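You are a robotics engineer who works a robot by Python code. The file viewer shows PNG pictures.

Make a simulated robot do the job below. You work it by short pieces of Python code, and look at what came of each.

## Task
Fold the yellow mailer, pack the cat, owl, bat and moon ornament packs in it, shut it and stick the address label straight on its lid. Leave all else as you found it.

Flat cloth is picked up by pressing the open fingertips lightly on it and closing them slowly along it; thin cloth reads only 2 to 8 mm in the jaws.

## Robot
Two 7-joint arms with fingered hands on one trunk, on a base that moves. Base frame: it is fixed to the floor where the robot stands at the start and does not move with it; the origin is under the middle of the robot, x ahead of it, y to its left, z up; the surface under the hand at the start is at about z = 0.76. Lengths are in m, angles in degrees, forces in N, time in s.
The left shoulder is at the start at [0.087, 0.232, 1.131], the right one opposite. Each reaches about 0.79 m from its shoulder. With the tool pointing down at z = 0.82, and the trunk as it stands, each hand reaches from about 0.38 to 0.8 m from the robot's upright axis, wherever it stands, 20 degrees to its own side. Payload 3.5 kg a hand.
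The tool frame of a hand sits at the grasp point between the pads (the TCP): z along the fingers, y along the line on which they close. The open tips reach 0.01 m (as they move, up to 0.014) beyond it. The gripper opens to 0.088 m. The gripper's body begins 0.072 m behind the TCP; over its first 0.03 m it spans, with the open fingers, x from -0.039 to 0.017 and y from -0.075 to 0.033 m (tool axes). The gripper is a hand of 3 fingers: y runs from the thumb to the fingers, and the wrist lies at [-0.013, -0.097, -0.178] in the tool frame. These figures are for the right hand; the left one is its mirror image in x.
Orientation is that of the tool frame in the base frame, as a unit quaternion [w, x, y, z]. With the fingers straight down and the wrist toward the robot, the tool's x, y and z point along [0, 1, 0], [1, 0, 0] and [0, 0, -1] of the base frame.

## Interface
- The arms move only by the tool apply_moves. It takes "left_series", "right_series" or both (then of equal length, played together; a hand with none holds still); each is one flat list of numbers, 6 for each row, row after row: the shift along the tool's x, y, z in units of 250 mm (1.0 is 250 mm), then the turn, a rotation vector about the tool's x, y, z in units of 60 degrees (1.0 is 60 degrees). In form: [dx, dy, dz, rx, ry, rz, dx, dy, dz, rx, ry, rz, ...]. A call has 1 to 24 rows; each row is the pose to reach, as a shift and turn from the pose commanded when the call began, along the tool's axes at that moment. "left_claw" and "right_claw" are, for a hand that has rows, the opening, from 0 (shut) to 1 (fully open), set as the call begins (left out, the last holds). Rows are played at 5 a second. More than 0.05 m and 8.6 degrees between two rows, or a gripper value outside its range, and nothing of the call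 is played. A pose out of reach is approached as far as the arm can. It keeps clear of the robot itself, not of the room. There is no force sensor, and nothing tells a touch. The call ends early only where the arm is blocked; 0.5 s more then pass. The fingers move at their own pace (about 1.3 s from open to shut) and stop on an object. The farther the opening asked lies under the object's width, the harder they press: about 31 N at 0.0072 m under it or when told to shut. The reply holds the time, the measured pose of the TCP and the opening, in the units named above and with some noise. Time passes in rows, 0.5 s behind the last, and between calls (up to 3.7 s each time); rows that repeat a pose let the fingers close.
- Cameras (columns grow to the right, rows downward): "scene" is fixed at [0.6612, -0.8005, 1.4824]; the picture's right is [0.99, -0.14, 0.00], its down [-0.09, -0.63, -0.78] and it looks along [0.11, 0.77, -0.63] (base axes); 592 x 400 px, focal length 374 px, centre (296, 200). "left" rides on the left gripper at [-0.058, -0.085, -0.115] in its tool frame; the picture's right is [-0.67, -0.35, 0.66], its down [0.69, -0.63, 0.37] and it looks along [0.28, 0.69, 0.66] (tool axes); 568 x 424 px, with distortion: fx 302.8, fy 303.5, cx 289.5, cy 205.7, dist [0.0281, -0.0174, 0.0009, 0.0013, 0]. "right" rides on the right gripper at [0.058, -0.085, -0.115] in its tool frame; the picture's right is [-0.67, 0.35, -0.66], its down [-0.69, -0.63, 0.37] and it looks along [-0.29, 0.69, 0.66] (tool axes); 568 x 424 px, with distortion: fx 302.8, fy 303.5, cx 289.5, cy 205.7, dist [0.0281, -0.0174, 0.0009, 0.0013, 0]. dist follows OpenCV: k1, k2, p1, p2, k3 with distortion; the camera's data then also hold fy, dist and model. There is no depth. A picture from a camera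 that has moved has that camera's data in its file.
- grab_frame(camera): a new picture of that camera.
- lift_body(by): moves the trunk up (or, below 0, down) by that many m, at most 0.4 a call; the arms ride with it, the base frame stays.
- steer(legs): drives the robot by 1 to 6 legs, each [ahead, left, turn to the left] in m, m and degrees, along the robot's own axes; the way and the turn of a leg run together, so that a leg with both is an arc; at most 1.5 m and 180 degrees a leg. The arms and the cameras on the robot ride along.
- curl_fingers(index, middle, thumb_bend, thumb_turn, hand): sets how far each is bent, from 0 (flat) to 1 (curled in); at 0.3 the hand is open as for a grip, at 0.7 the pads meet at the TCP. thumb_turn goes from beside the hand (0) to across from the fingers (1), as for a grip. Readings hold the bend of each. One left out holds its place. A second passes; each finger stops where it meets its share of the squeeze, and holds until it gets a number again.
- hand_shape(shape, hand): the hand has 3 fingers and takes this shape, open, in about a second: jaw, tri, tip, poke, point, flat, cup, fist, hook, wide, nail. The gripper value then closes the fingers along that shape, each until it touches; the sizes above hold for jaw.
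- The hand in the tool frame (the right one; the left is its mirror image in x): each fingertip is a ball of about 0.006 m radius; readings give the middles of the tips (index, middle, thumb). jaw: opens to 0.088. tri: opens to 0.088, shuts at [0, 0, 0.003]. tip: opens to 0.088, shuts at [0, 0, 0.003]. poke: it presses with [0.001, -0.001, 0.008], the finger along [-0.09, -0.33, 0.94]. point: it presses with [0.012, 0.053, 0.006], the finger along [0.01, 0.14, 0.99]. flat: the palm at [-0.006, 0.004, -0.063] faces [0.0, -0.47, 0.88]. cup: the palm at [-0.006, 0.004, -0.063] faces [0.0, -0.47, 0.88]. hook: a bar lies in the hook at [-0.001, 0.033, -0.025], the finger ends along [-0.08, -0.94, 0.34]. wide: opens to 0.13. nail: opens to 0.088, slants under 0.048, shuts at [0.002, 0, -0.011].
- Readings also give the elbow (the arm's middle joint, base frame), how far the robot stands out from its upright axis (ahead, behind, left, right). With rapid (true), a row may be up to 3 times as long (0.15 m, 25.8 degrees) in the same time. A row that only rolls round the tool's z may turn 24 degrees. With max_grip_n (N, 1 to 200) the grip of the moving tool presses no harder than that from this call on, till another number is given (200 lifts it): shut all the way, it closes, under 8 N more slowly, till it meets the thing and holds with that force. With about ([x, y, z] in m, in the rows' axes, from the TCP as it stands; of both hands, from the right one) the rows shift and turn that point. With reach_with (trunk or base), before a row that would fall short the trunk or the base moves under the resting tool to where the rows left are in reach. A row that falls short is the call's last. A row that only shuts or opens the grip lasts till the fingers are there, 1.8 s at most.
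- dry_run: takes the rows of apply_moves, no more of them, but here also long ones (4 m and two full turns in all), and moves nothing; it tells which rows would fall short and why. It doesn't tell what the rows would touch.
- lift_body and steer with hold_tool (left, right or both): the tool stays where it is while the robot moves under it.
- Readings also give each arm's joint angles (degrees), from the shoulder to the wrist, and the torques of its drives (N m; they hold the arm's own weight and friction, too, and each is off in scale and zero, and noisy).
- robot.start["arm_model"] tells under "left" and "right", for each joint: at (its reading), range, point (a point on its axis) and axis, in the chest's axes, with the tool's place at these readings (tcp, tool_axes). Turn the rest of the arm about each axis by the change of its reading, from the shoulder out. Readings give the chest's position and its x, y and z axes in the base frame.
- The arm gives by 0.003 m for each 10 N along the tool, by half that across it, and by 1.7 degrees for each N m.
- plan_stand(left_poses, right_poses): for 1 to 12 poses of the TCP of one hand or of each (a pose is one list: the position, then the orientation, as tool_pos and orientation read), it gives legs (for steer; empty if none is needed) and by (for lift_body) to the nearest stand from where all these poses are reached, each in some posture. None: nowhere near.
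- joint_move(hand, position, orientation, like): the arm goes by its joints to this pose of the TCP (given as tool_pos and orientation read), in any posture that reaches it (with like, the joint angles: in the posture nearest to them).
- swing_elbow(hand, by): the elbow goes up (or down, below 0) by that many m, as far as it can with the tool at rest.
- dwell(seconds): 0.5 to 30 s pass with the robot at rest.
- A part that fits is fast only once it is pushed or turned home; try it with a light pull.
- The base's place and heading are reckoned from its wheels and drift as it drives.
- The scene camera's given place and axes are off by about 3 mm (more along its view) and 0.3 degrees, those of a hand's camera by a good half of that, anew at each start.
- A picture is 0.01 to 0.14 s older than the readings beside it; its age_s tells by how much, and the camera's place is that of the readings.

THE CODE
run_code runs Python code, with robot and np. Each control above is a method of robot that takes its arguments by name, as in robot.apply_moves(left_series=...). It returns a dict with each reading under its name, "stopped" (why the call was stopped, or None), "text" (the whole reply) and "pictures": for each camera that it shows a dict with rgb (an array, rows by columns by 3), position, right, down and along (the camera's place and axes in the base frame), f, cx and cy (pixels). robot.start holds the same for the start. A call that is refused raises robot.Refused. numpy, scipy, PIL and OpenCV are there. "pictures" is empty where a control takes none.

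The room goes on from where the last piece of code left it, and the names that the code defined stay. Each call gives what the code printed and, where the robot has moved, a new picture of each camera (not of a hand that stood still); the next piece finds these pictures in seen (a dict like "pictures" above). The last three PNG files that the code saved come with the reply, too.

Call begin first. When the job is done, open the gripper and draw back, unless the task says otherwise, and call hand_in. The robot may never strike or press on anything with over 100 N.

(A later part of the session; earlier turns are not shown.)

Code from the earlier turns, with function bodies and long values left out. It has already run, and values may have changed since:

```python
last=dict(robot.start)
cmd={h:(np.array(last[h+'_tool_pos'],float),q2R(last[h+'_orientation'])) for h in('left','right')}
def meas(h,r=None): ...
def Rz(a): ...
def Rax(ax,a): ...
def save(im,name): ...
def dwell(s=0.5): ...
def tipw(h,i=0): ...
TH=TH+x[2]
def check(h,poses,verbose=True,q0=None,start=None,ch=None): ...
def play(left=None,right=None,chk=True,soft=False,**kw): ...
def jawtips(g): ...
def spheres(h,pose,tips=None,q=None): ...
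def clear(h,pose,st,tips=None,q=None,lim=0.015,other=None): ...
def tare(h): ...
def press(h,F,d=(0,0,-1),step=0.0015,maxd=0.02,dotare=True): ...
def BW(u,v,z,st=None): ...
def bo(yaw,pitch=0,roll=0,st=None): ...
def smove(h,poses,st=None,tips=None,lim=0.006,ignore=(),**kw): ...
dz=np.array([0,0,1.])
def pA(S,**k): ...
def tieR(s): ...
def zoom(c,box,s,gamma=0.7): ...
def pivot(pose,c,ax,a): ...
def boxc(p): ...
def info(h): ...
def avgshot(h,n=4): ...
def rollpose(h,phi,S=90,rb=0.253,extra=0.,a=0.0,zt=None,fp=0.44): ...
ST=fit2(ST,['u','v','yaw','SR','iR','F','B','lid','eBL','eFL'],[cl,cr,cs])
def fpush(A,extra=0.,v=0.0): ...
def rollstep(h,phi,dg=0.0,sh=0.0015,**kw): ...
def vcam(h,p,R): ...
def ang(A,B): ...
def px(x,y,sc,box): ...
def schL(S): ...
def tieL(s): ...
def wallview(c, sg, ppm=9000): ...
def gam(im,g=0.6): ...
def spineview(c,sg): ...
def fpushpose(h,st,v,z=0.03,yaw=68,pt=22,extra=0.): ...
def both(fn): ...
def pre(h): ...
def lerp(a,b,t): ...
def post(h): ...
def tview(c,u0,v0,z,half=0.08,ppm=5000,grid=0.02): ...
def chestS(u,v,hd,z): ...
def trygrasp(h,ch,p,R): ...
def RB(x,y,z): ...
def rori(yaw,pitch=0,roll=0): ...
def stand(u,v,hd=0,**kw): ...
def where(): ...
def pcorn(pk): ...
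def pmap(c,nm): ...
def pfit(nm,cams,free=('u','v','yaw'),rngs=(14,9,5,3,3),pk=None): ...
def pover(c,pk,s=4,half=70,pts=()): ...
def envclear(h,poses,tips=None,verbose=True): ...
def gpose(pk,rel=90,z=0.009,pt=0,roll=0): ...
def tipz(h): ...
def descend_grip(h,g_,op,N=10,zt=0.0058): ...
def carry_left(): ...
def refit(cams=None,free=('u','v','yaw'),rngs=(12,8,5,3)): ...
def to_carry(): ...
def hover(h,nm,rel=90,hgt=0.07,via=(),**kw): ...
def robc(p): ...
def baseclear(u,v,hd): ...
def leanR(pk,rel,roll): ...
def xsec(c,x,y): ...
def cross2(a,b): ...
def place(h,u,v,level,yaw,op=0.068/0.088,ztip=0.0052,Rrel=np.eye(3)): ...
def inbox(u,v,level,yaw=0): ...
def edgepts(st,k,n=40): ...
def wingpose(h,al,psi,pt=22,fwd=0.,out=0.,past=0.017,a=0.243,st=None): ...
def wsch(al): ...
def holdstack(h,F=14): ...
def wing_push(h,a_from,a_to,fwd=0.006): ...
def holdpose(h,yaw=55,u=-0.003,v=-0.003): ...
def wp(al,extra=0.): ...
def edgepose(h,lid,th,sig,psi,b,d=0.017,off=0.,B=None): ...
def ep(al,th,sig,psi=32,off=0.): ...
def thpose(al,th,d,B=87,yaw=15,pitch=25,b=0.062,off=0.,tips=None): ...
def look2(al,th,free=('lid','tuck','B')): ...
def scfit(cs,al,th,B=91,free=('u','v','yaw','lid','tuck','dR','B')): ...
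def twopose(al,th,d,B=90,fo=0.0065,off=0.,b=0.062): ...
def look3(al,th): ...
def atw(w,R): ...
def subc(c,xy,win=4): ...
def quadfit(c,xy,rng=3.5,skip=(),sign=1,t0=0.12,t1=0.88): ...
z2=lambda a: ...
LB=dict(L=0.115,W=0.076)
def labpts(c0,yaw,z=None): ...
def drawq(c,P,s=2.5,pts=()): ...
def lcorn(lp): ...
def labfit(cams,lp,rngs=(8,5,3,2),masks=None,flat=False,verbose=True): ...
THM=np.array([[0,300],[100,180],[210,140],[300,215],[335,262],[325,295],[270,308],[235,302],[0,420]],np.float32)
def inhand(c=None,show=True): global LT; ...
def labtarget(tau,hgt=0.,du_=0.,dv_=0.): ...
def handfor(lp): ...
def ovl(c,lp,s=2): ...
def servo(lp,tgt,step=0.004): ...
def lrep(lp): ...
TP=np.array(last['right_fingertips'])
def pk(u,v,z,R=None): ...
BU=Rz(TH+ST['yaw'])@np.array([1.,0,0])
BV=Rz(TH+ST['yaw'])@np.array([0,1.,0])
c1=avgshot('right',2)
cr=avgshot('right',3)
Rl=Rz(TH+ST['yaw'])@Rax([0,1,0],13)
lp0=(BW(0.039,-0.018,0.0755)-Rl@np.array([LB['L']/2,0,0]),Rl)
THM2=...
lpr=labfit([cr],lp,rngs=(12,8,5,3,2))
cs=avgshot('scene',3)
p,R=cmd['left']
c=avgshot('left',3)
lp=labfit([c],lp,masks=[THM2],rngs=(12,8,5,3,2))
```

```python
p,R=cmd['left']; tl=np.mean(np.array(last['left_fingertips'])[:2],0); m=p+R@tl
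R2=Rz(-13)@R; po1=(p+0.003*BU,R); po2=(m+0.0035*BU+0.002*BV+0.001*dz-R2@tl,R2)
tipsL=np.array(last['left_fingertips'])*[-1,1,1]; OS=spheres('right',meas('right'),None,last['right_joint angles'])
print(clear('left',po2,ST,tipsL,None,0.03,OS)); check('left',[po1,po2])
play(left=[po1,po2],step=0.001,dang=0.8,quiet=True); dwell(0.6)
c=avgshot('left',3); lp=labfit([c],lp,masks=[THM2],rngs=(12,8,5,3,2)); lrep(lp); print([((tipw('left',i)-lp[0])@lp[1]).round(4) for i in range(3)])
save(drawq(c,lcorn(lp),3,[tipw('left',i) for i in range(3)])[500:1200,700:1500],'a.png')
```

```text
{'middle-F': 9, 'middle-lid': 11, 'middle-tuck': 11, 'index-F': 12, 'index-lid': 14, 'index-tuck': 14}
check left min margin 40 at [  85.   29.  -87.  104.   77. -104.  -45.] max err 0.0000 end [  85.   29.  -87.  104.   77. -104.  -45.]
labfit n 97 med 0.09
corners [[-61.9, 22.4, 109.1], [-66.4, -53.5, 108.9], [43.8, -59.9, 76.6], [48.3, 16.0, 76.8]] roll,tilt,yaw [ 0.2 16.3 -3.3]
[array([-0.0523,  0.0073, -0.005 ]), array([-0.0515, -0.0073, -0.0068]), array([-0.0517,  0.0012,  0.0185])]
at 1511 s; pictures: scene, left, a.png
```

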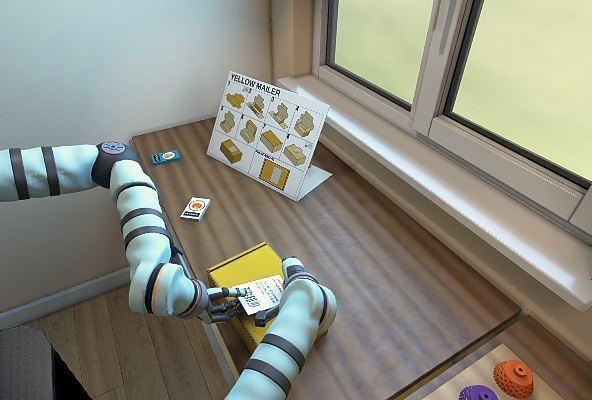

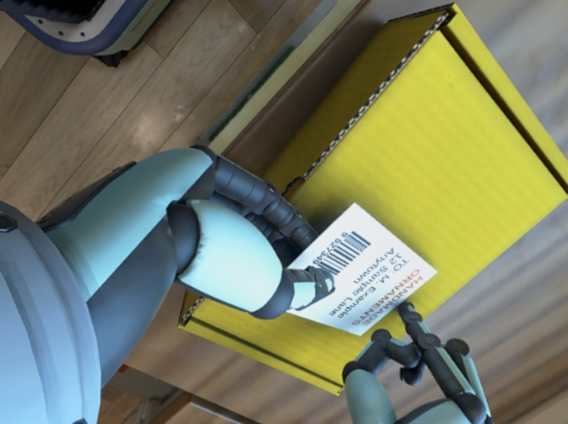

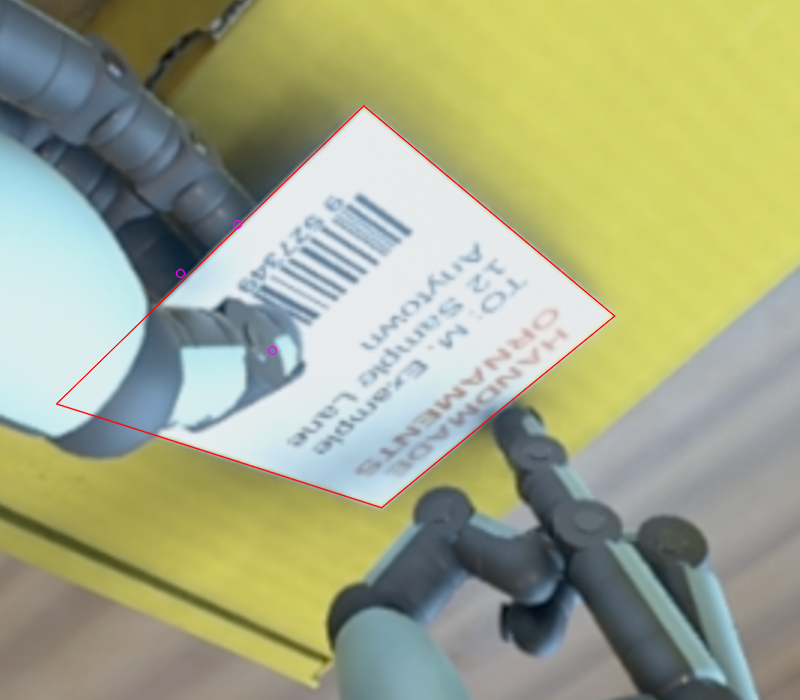

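```python
p,R=cmd['left']; play(left=[(p+0.0015*BU,R)],step=0.001,quiet=True)
play(left=[cmd['left']],lc=0.0,quiet=True,max_grip_n=3); dwell(1.5); print(last['left_fingertips'])
p,R=cmd['right']; play(right=[(p+0.004*dz+0.004*BU,R),(p+0.02*dz+0.012*BU,R)],step=0.003,quiet=True); dwell(0.5)
c=avgshot('left',3); lp=labfit([c],labtarget(19,-0.002,-0.012),masks=[THM],rngs=(14,10,7,5,3,2)); lrep(lp); print([((tipw('left',i)-lp[0])@lp[1]).round(4) for i in range(3)])
p,R=meas('left'); LT=(R.T@(lp[0]-p),R.T@lp[1])
save(drawq(c,lcorn(lp),3,[tipw('left',i) for i in range(3)])[500:1200,700:1500],'a.png')
```

```text
[[-0.0049, 0.0045, 0.004], [0.0093, 0.0042, 0.0038], [0.0, -0.0061, 0.0029]]
labfit n 101 med 0.10
corners [[-57.7, 21.2, 112.1], [-62.9, -54.6, 114.7], [46.5, -63.3, 80.2], [51.7, 12.5, 77.6]] roll,tilt,yaw [-2.1 17.5 -4.5]
[array([-0.052 ,  0.0091, -0.004 ]), array([-0.0514, -0.0051, -0.0048]), array([-0.0523,  0.0033,  0.0062])]
at 1517 s; pictures: scene, right, left, a.png
```

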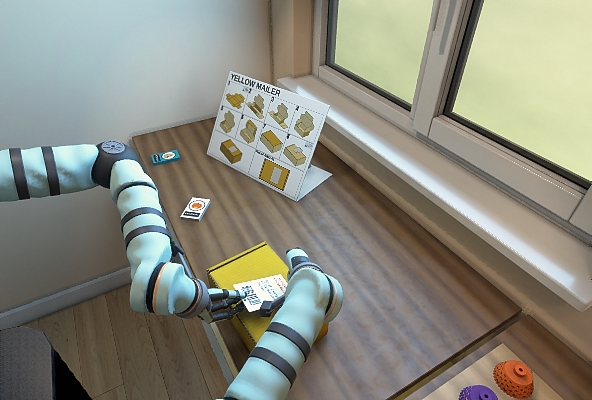

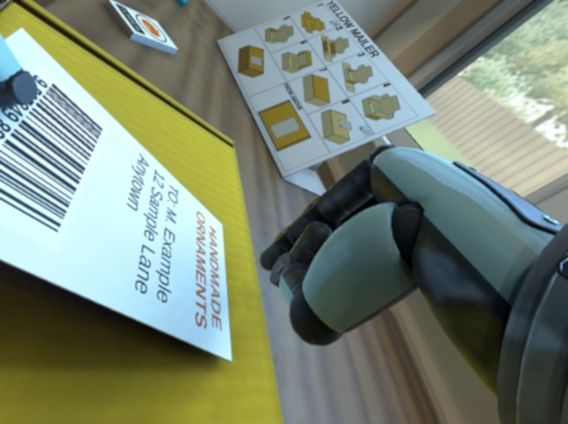

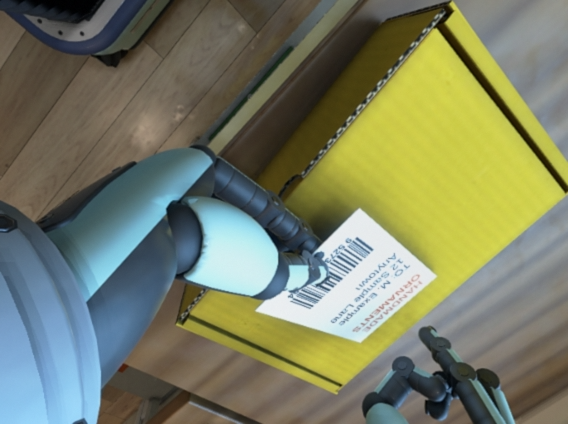

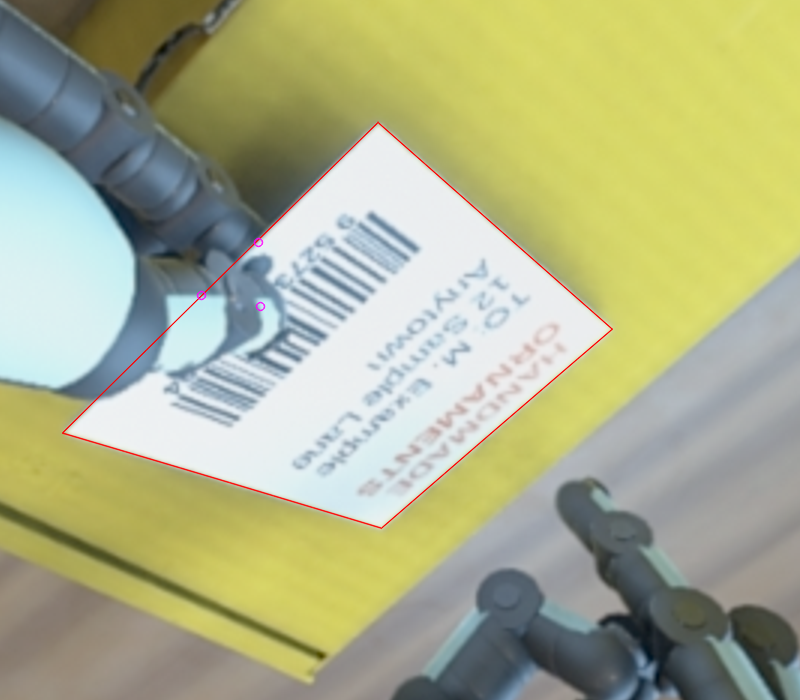

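```python
p,R=cmd['left']; play(left=[(p+0.004*dz,R)],step=0.002,quiet=True); dwell(0.5)
c=avgshot('left',3); lp=inhand(c,show=False); lrep(lp)
servo(lp,labtarget(17,0.002,0.001),step=0.002)
c=avgshot('left',3); lp=inhand(c,show=False); lrep(lp)
servo(lp,labtarget(17,-0.0025,0.001),step=0.001)
c=avgshot('left',3); lp=inhand(c,show=False); lrep(lp); cr=avgshot('right',3); lrep(labfit([cr],lp,rngs=(8,5,3,2)))
print(clear('left',cmd['left'],ST,jawtips(0.011),None,0.03))
save(ovl(c,lp,2.5),'a.png')
```

```text
labfit n 101 med 0.10
label in hand: roll,pitch(down+),yaw [-4.3 -2.4  8.9] grip point on label [-0.051   0.0005  0.0033]
corners [[-58.1, 22.2, 116.2], [-63.2, -53.6, 118.8], [46.2, -62.1, 84.2], [51.3, 13.7, 81.6]] roll,tilt,yaw [-2.1 17.5 -4.4]
labfit n 101 med 0.09
label in hand: roll,pitch(down+),yaw [-4.5 -2.7  8.9] grip point on label [-0.0515  0.0016  0.0048]
corners [[-51.6, 17.9, 112.7], [-52.1, -58.1, 113.0], [58.1, -59.0, 80.2], [58.6, 17.0, 79.8]] roll,tilt,yaw [-0.3 16.6 -0.4]
labfit n 101 med 0.09
label in hand: roll,pitch(down+),yaw [-4.5 -2.6  8.9] grip point on label [-0.0535  0.001   0.0021]
corners [[-49.8, 17.9, 111.0], [-49.6, -58.1, 110.8], [60.4, -57.7, 77.2], [60.1, 18.3, 77.3]] roll,tilt,yaw [ 0.1 17.   0.2]
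labfit n 91 med 0.10
corners [[-51.4, 18.0, 112.5], [-51.8, -58.0, 113.2], [58.6, -58.8, 80.7], [58.9, 17.2, 80.0]] roll,tilt,yaw [-0.6 16.4 -0.4]
{'middle-F': 3, 'middle-lid': 5, 'middle-tuck': 5, 'index-F': 7, 'index-lid': 9, 'index-tuck': 9}
at 1522 s; pictures: scene, left, a.png
```

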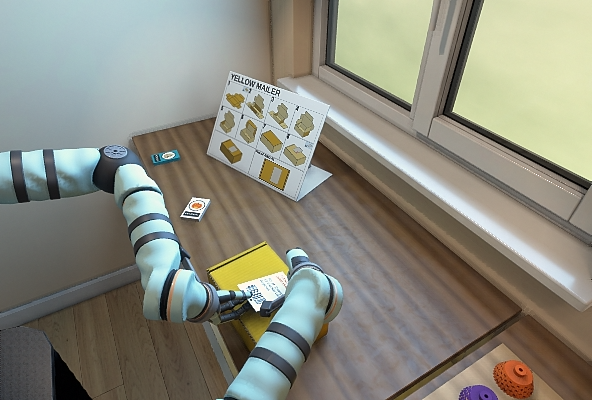

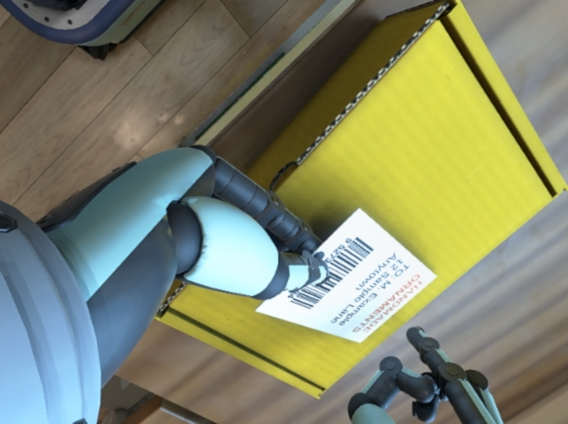

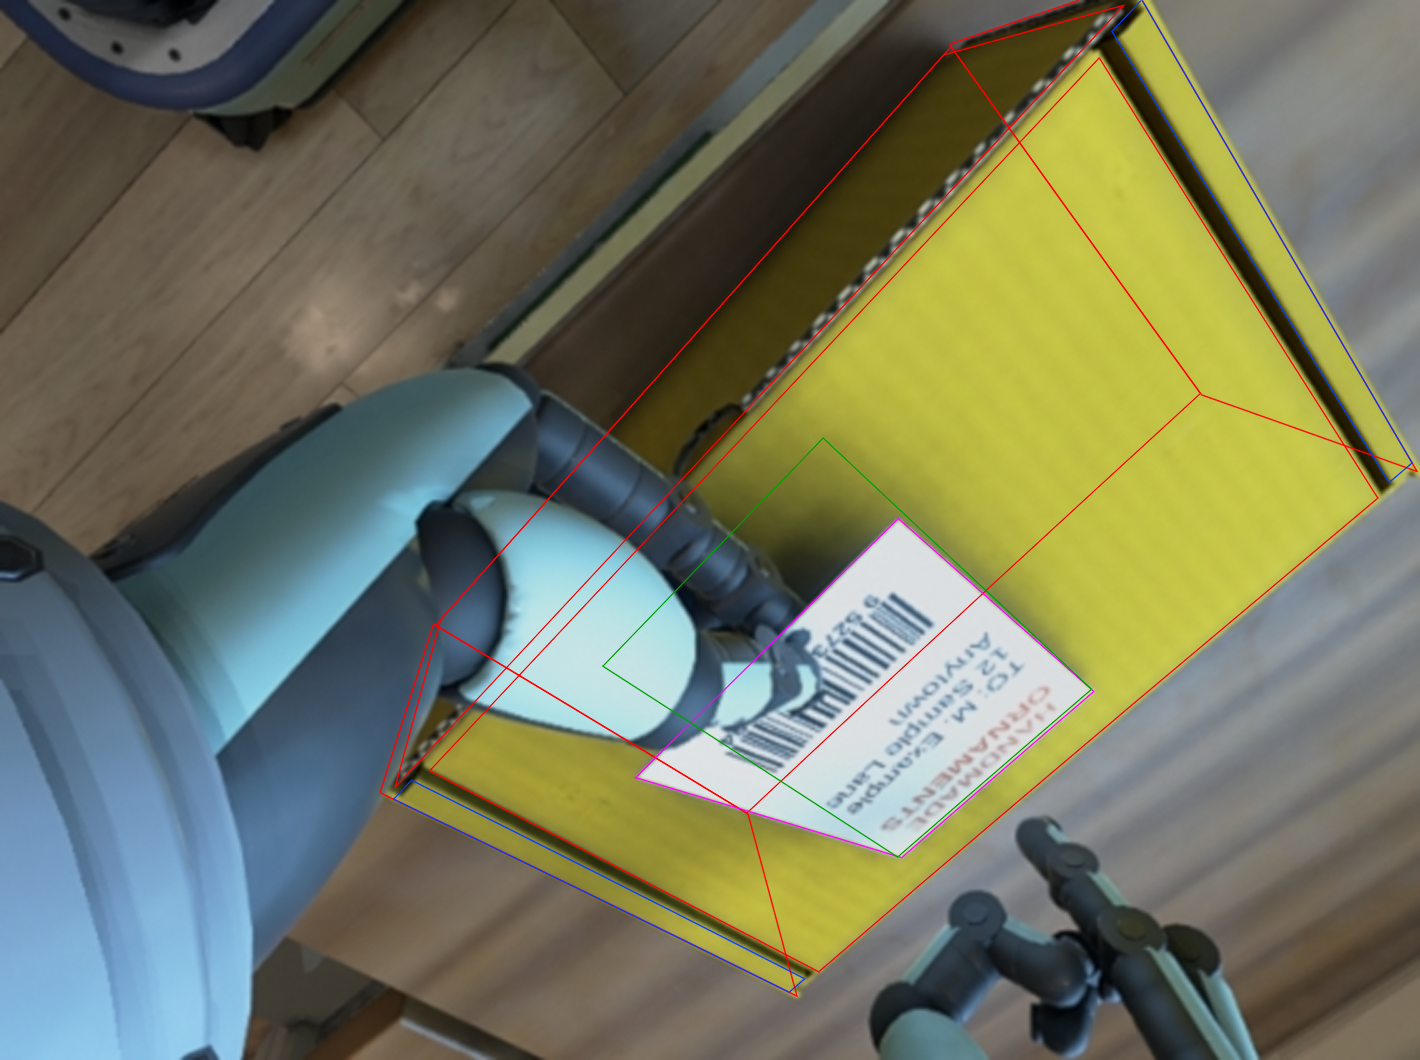

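```python
play(left=[cmd['left']],lc=0.08,quiet=True); dwell(1.0); print(last['left_fingertips'])
c=avgshot('left',3); lp=labfit([c],labtarget(14,-0.002,0.001),masks=[THM2],rngs=(14,10,7,5,3,2)); lrep(lp); print([((tipw('left',i)-lp[0])@lp[1]).round(4) for i in range(3)])
cr=avgshot('right',3); lrep(labfit([cr],lp,rngs=(10,8,5,3,2)))
save(ovl(c,lp,2.5),'a.png')
```

```text
[[-0.0042, 0.01, 0.0025], [0.0094, 0.0093, 0.0025], [-0.0001, -0.0099, 0.0025]]
labfit n 100 med 0.09
corners [[-50.6, 18.0, 107.6], [-50.8, -58.0, 107.4], [59.7, -58.1, 75.6], [59.9, 17.9, 75.8]] roll,tilt,yaw [ 0.1 16.1 -0.1]
[array([-0.055 ,  0.007 , -0.0059]), array([-0.0542, -0.0065, -0.0063]), array([-0.0536,  0.0015,  0.0136])]
labfit n 90 med 0.07
corners [[-49.9, 18.5, 108.3], [-50.3, -57.5, 108.2], [60.3, -58.0, 76.6], [60.6, 18.0, 76.8]] roll,tilt,yaw [ 0.1 15.9 -0.2]
at 1524 s; pictures: scene, left, a.png
```

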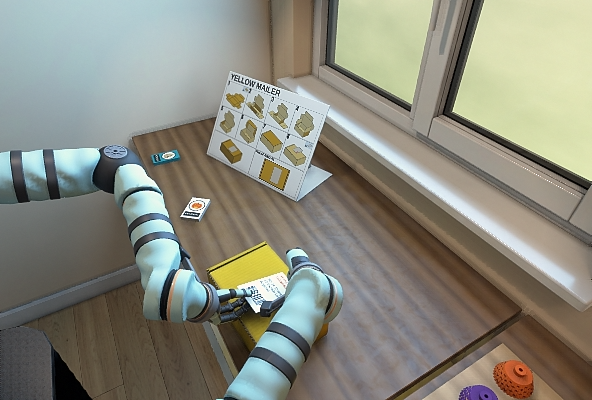

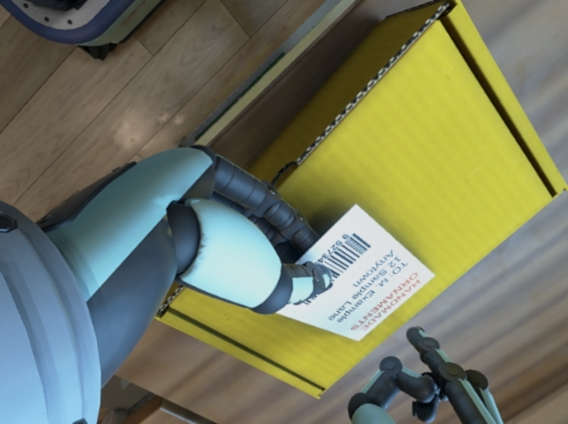

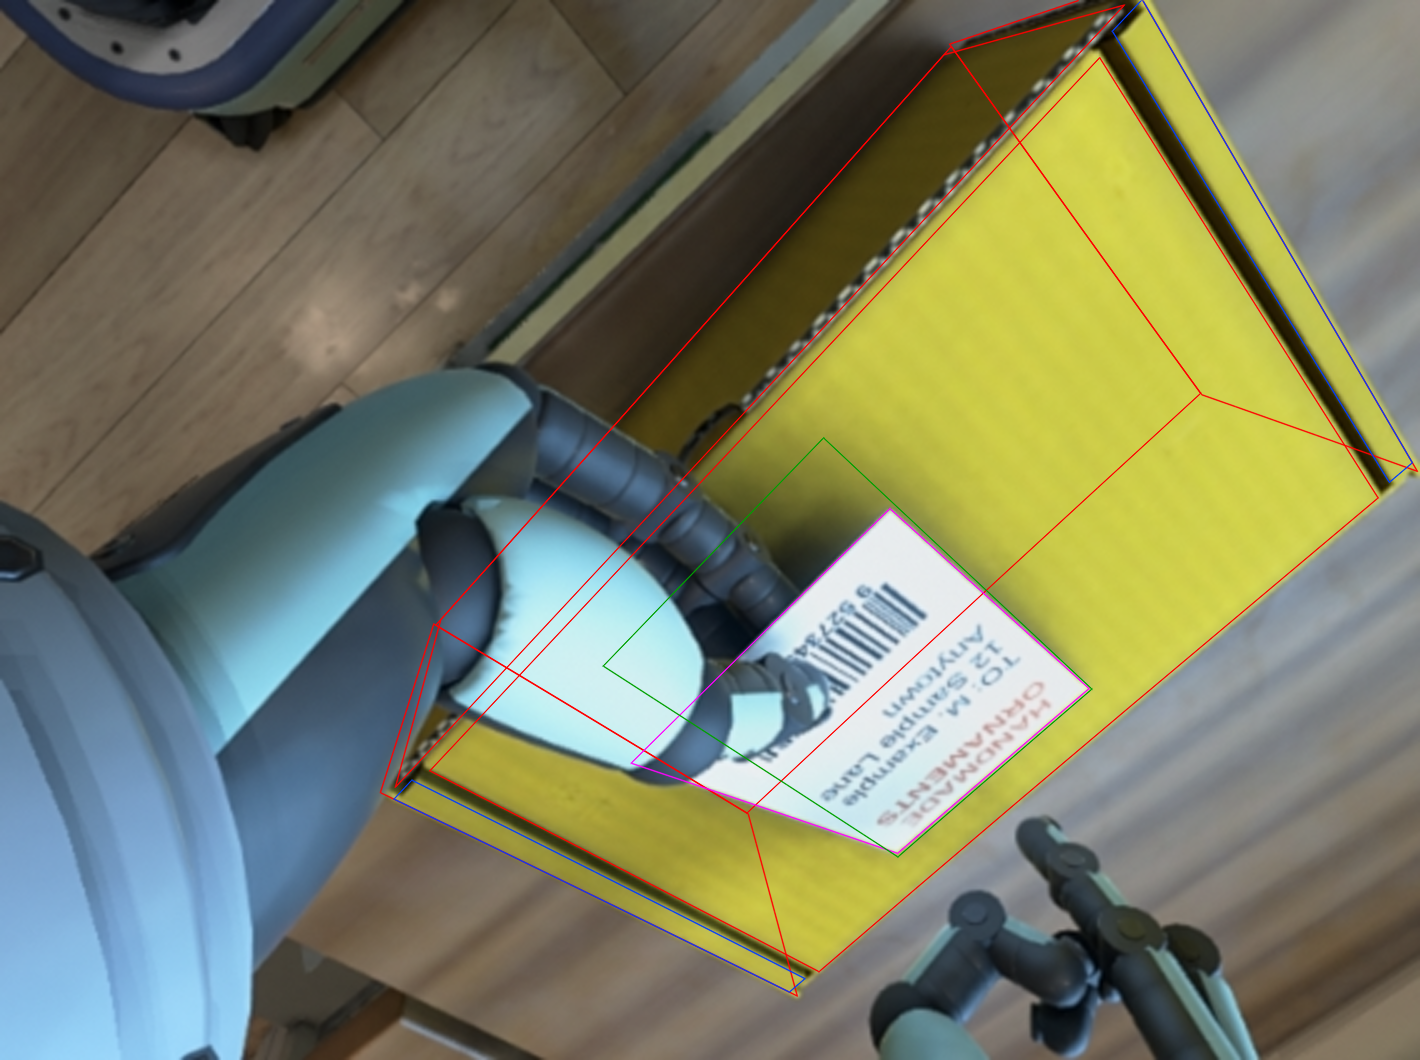

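```python
p,R=cmd['left']; play(left=[(p-0.004*BU,R)],step=0.001,quiet=True); dwell(0.6)
c=avgshot('left',3); lp=labfit([c],lp,masks=[THM2],rngs=(10,7,5,3,2)); lrep(lp); print([((tipw('left',i)-lp[0])@lp[1]).round(4) for i in range(3)])
save(ovl(c,lp,2.5),'a.png')
```

```text
labfit n 100 med 0.09
corners [[-53.2, 18.4, 106.2], [-53.5, -57.6, 106.0], [57.3, -58.0, 75.5], [57.7, 18.0, 75.7]] roll,tilt,yaw [ 0.2 15.4 -0.2]
[array([-0.057 ,  0.0064, -0.0053]), array([-0.0561, -0.0071, -0.0057]), array([-0.0553,  0.0009,  0.0141])]
at 1526 s; pictures: scene, left, a.png
```

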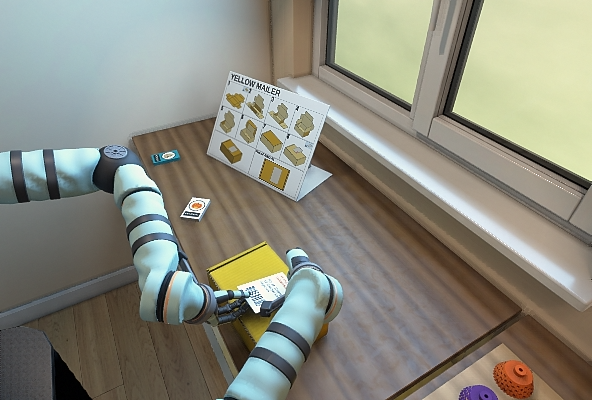

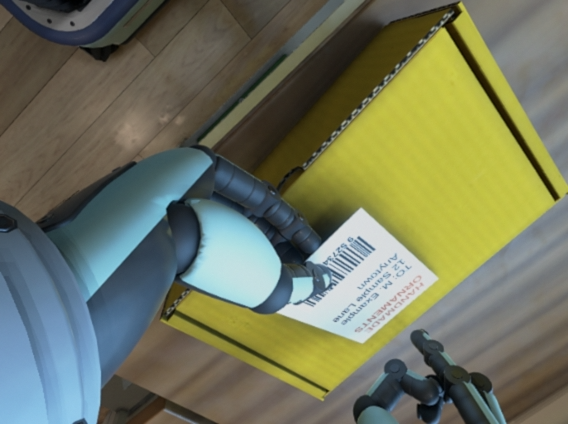

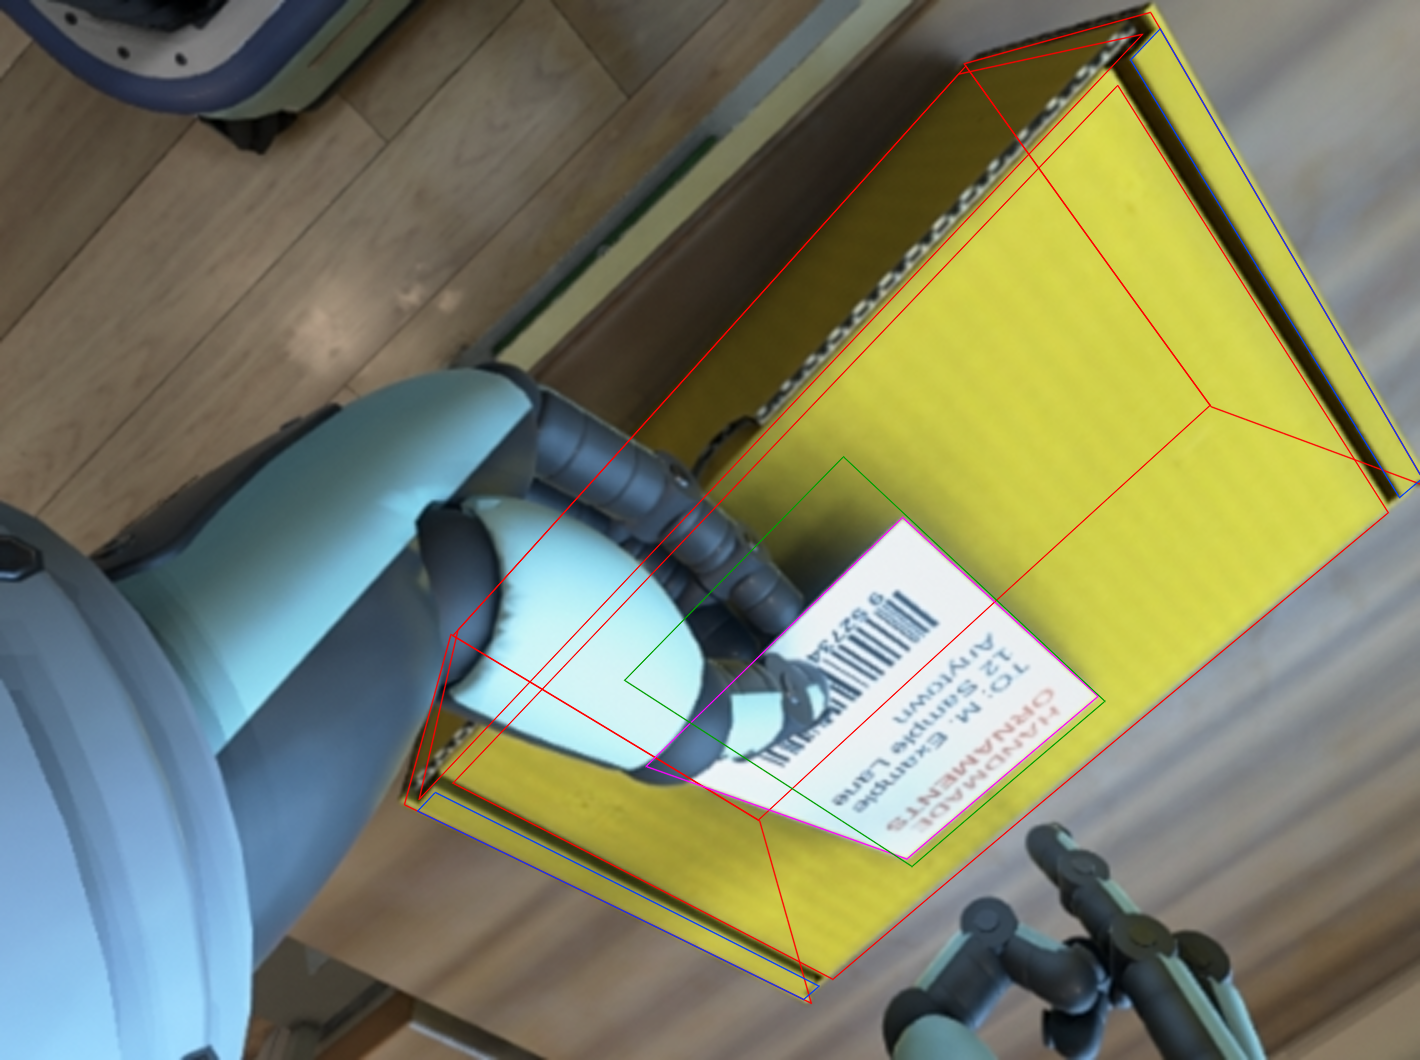

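```python
p,R=cmd['left']; play(left=[(p-0.03*BU,R)],step=0.01,quiet=True); dwell(1.0)
c=avgshot('left',3); lp=labfit([c],labtarget(0,-0.003),masks=[THM2],rngs=(14,10,7,5,3,2)); lrep(lp)
cr=avgshot('right',3); lrep(labfit([cr],lp,rngs=(10,8,5,3,2)))
save(ovl(c,lp,2.5),'a.png')
```

```text
labfit n 103 med 0.10
corners [[-57.0, 16.7, 75.4], [-56.3, -59.3, 75.2], [58.7, -58.2, 75.2], [58.0, 17.8, 75.4]] roll,tilt,yaw [ 0.1 -0.   0.5]
labfit n 82 med 0.10
corners [[-54.1, 17.2, 75.4], [-53.5, -58.8, 75.3], [61.4, -57.9, 76.9], [60.9, 18.1, 77.0]] roll,tilt,yaw [ 0.1 -0.8  0.4]
at 1528 s; pictures: scene, left, a.png
```

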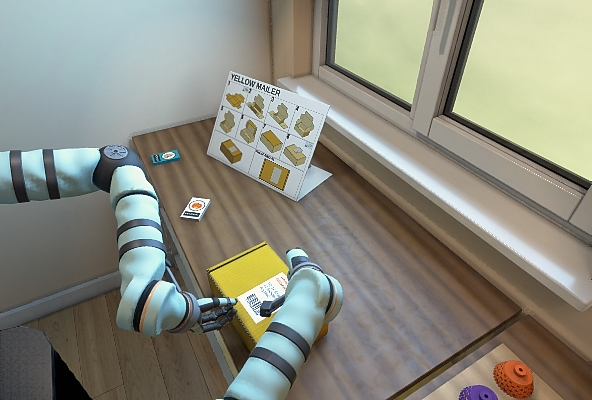

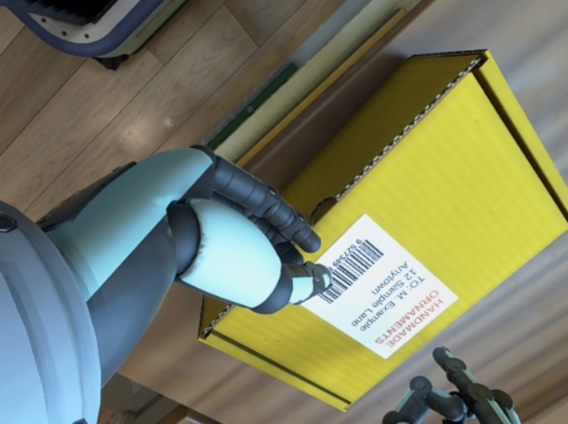

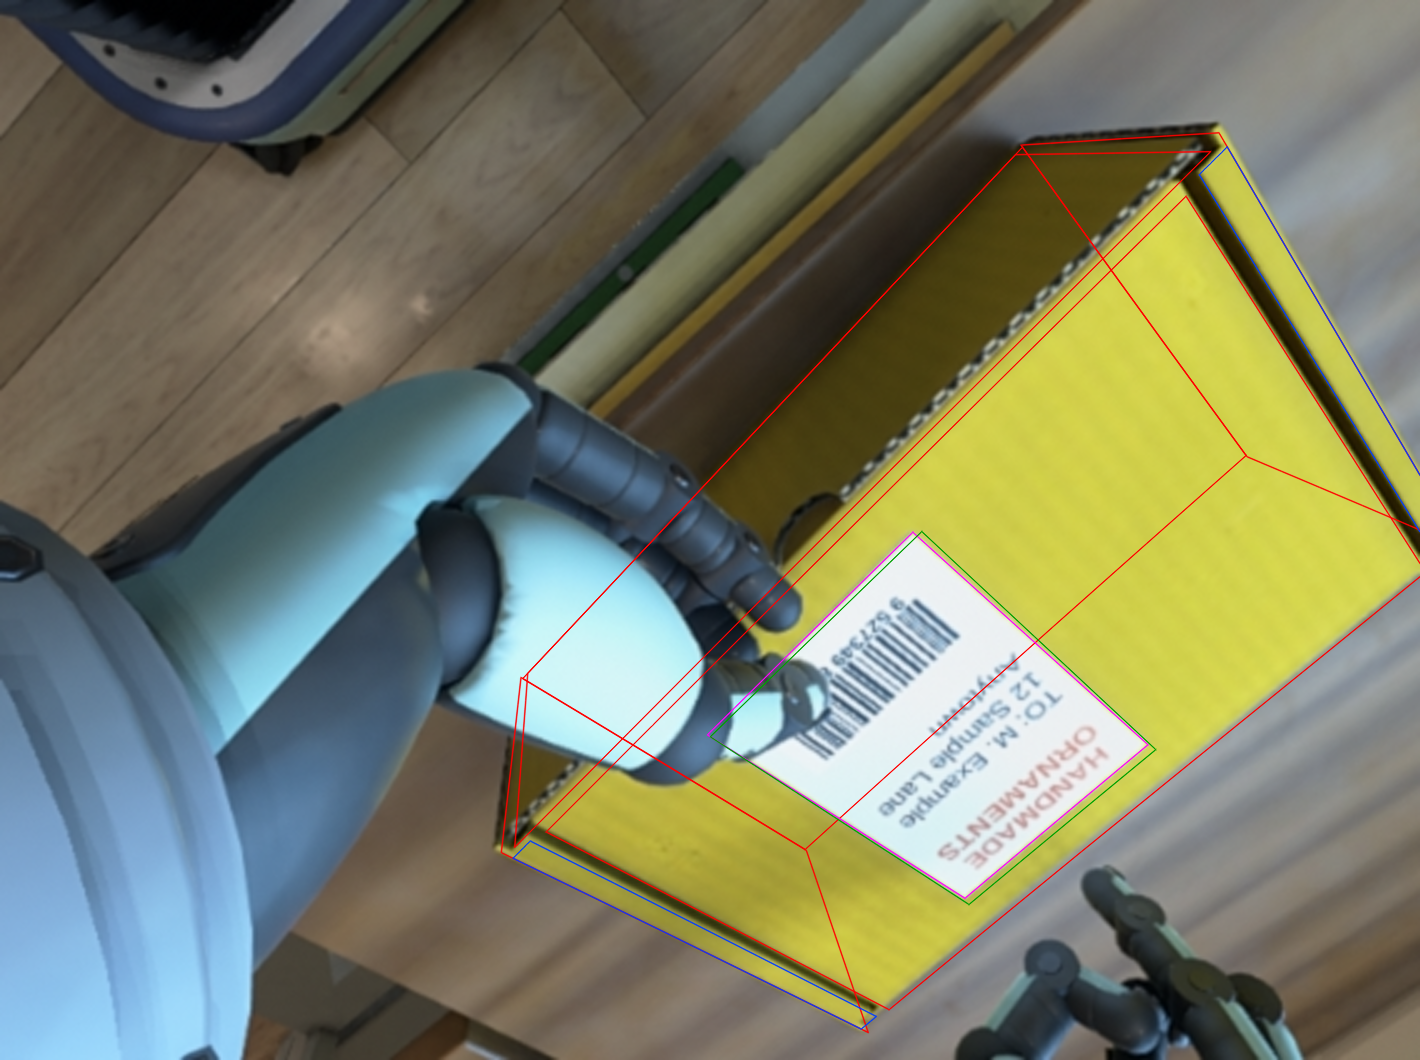

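```python
LP0=lp
p,R=cmd['left']; smove('left',[(p-0.01*BU+0.03*dz,R),(BW(-0.085,0.085,0.15),Rz(-15)@R)],lim=0.006,quiet=True,step=0.015)
Rp_=bo(50,20)
def dab(u,v,F=10,hold_=1.0):
    p,R=cmd['right']; tp=boxc(p+R@TP[0])
    smove('right',[pk(tp[0],tp[1],0.098,R),pk(u,v,0.098),pk(u,v,0.087)],tips=TP,lim=0.002,quiet=True,step=0.01); dwell(0.5)
    press('right',F,step=0.001,maxd=0.012); dwell(hold_); info('right')
    p,R=cmd['right']; play(right=[(p+0.018*dz,R)],step=0.004,quiet=True)
dab(0.001,-0.02)
dwell(0.5); c=avgshot('left',3); lp=labfit([c],lp,masks=[THM2],rngs=(10,7,5,3,2)); lrep(lp); save(ovl(c,lp,2.5),'a.png')
```

```text
press right moved 12.0 mm F [-2.5 -4.1  6.1] cmd [-0.0297 -0.0428  0.0774] meas [-0.03   -0.0449  0.0822] [[0.0021, 0.0001, 0.0013], [-0.0075, -0.0029, -0.04], [0.0056, -0.003, -0.0346]]
tips [[-1.0, -23.0, 81.0], [-4.0, -42.0, 119.0], [-12.0, -32.0, 114.0]] bend [0.71, 0.93, 1.0, 1.0] F [-2.6 -3.6  7.9] err [-0.8 -1.7  5. ]
labfit n 85 med 0.10
corners [[-54.2, 18.4, 75.0], [-53.9, -57.6, 75.5], [61.1, -57.2, 76.0], [60.8, 18.8, 75.4]] roll,tilt,yaw [-0.4 -0.2  0.2]
at 1542 s; pictures: scene, right, left, a.png
```

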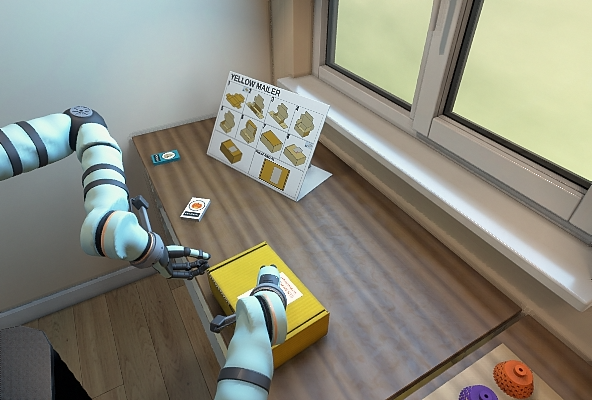

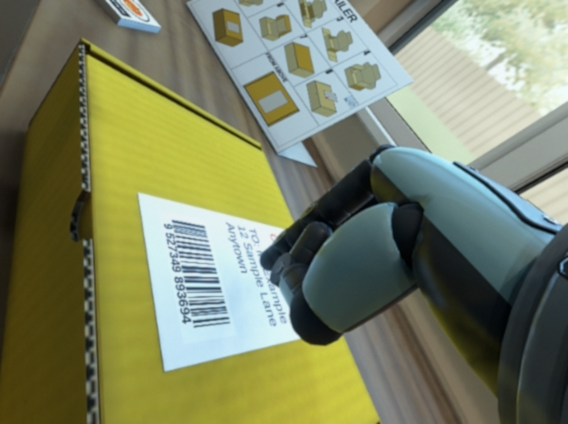

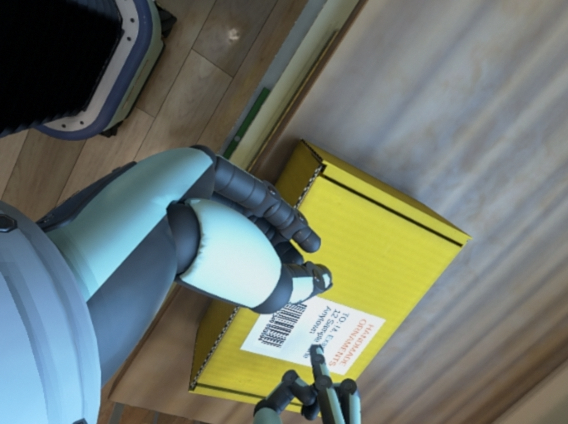

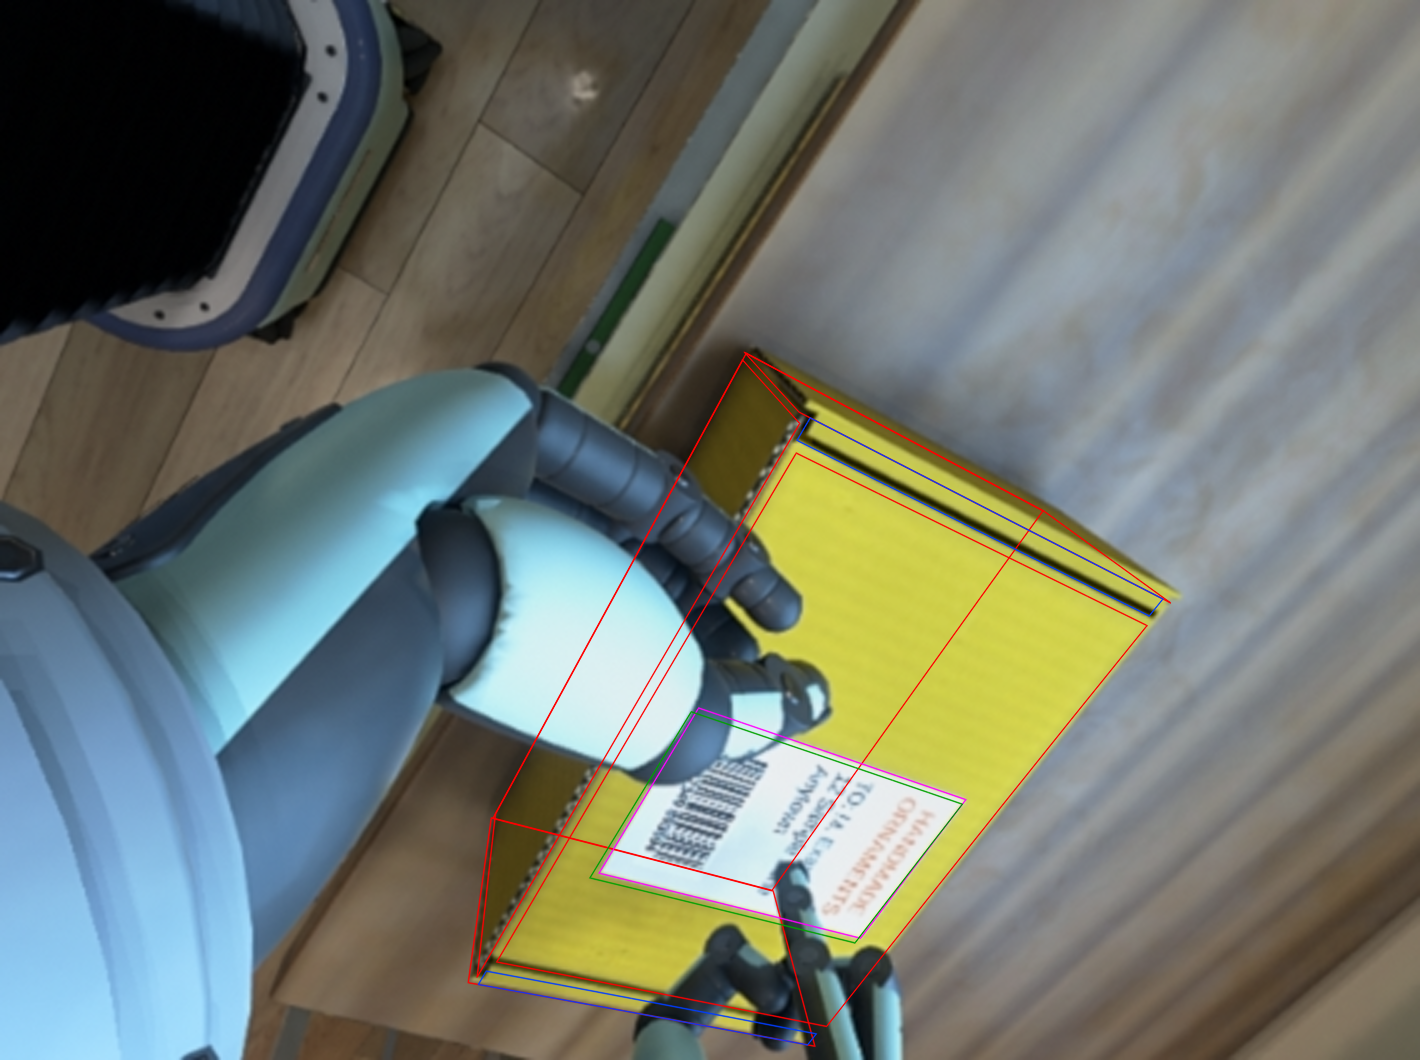

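```python
def dab(u,v,F=11,hold_=0.8):
    p,R=cmd['right']; tp=boxc(p+R@TP[0])
    smove('right',[pk(tp[0],tp[1],0.095,R),pk(u,v,0.095),pk(u,v,0.086)],tips=TP,lim=0.001,quiet=True,step=0.01); dwell(0.5); tare('right')
    play(right=[pk(u,v,0.078)],step=0.002,quiet=True,chk=False)
    press('right',F,step=0.001,maxd=0.007,dotare=False); dwell(hold_); info('right')
    p,R=cmd['right']; play(right=[(p+0.02*dz,R)],step=0.004,quiet=True)
for u,v in ((0.044,-0.018),(0.046,0.007),(0.046,-0.043),(0.002,-0.043),(0.002,0.007)): dab(u,v)
dwell(0.5); c=avgshot('left',3); lp=labfit([c],lp,masks=[THM2],rngs=(10,7,5,3,2)); lrep(lp); save(ovl(c,lp,2.5),'a.png')
```

```text
press right moved 5.0 mm F [-7.7 -5.6 12.1] cmd [ 0.0127 -0.0356  0.0754] meas [ 0.0122 -0.0371  0.0855] [[0.0012, -0.0004, 0.003], [-0.0075, -0.0029, -0.04], [0.0051, -0.0017, -0.0343]]
tips [[44.0, -21.0, 83.0], [39.0, -40.0, 122.0], [31.0, -29.0, 117.0]] bend [0.71, 0.93, 1.0, 1.0] F [-5.9 -2.9 11.2] err [-0.5 -1.3 10.1]
press right moved 5.0 mm F [-1.4 -2.6 11.2] cmd [ 0.0117 -0.0106  0.0754] meas [ 0.012  -0.0116  0.0829] [[0.0023, 0.0, 0.0018], [-0.0075, -0.0029, -0.04], [0.0048, -0.0027, -0.0343]]
tips [[46.0, 4.0, 81.0], [43.0, -15.0, 119.0], [35.0, -6.0, 114.0]] bend [0.71, 0.93, 1.0, 1.0] F [-1.2 -1.9 10.3] err [ 1.2 -1.6  7.3]
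press right moved 5.0 mm F [-5.  -4.4 12.6] cmd [ 0.0177 -0.0602  0.0754] meas [ 0.0189 -0.062   0.0833] [[0.0022, 0.0019, 0.0026], [-0.0075, -0.0029, -0.04], [0.0054, -0.0026, -0.0346]]
tips [[48.0, -44.0, 82.0], [43.0, -65.0, 120.0], [34.0, -55.0, 115.0]] bend [0.71, 0.93, 1.0, 1.0] F [-6.6 -4.2 13.1] err [ 1.1 -1.8  8. ]
press right moved 5.0 mm F [-0.5 -2.4 11.3] cmd [-0.0259 -0.0655  0.0754] meas [-0.0233 -0.0669  0.0825] [[0.0033, -0.0034, 0.0001], [-0.0075, -0.0029, -0.04], [0.0054, -0.0026, -0.0346]]
tips [[-3.0, -49.0, 79.0], [-0.0, -66.0, 118.0], [-8.0, -57.0, 113.0]] bend [0.73, 0.93, 1.0, 1.0] F [-3.2 -0.6  9. ] err [ 2.  -2.3  6.6]
press right moved 7.0 mm F [-2.8 -5.3 13. ] cmd [-0.032  -0.0159  0.0734] meas [-0.0312 -0.0178  0.0823] [[0.0024, 0.0007, 0.0031], [-0.0075, -0.0029, -0.04], [0.0047, -0.0024, -0.034]]
tips [[3.0, 4.0, 79.0], [-2.0, -16.0, 118.0], [-10.0, -6.0, 113.0]] bend [0.71, 0.93, 1.0, 1.0] F [ 1.  -1.2 10.8] err [ 0.7 -2.   8.5]
labfit n 67 med 0.08
corners [[-54.5, 18.6, 75.8], [-54.1, -57.4, 76.0], [60.9, -56.8, 75.9], [60.5, 19.2, 75.8]] roll,tilt,yaw [-0.1  0.   0.3]
at 1583 s; pictures: scene, right, a.png
```

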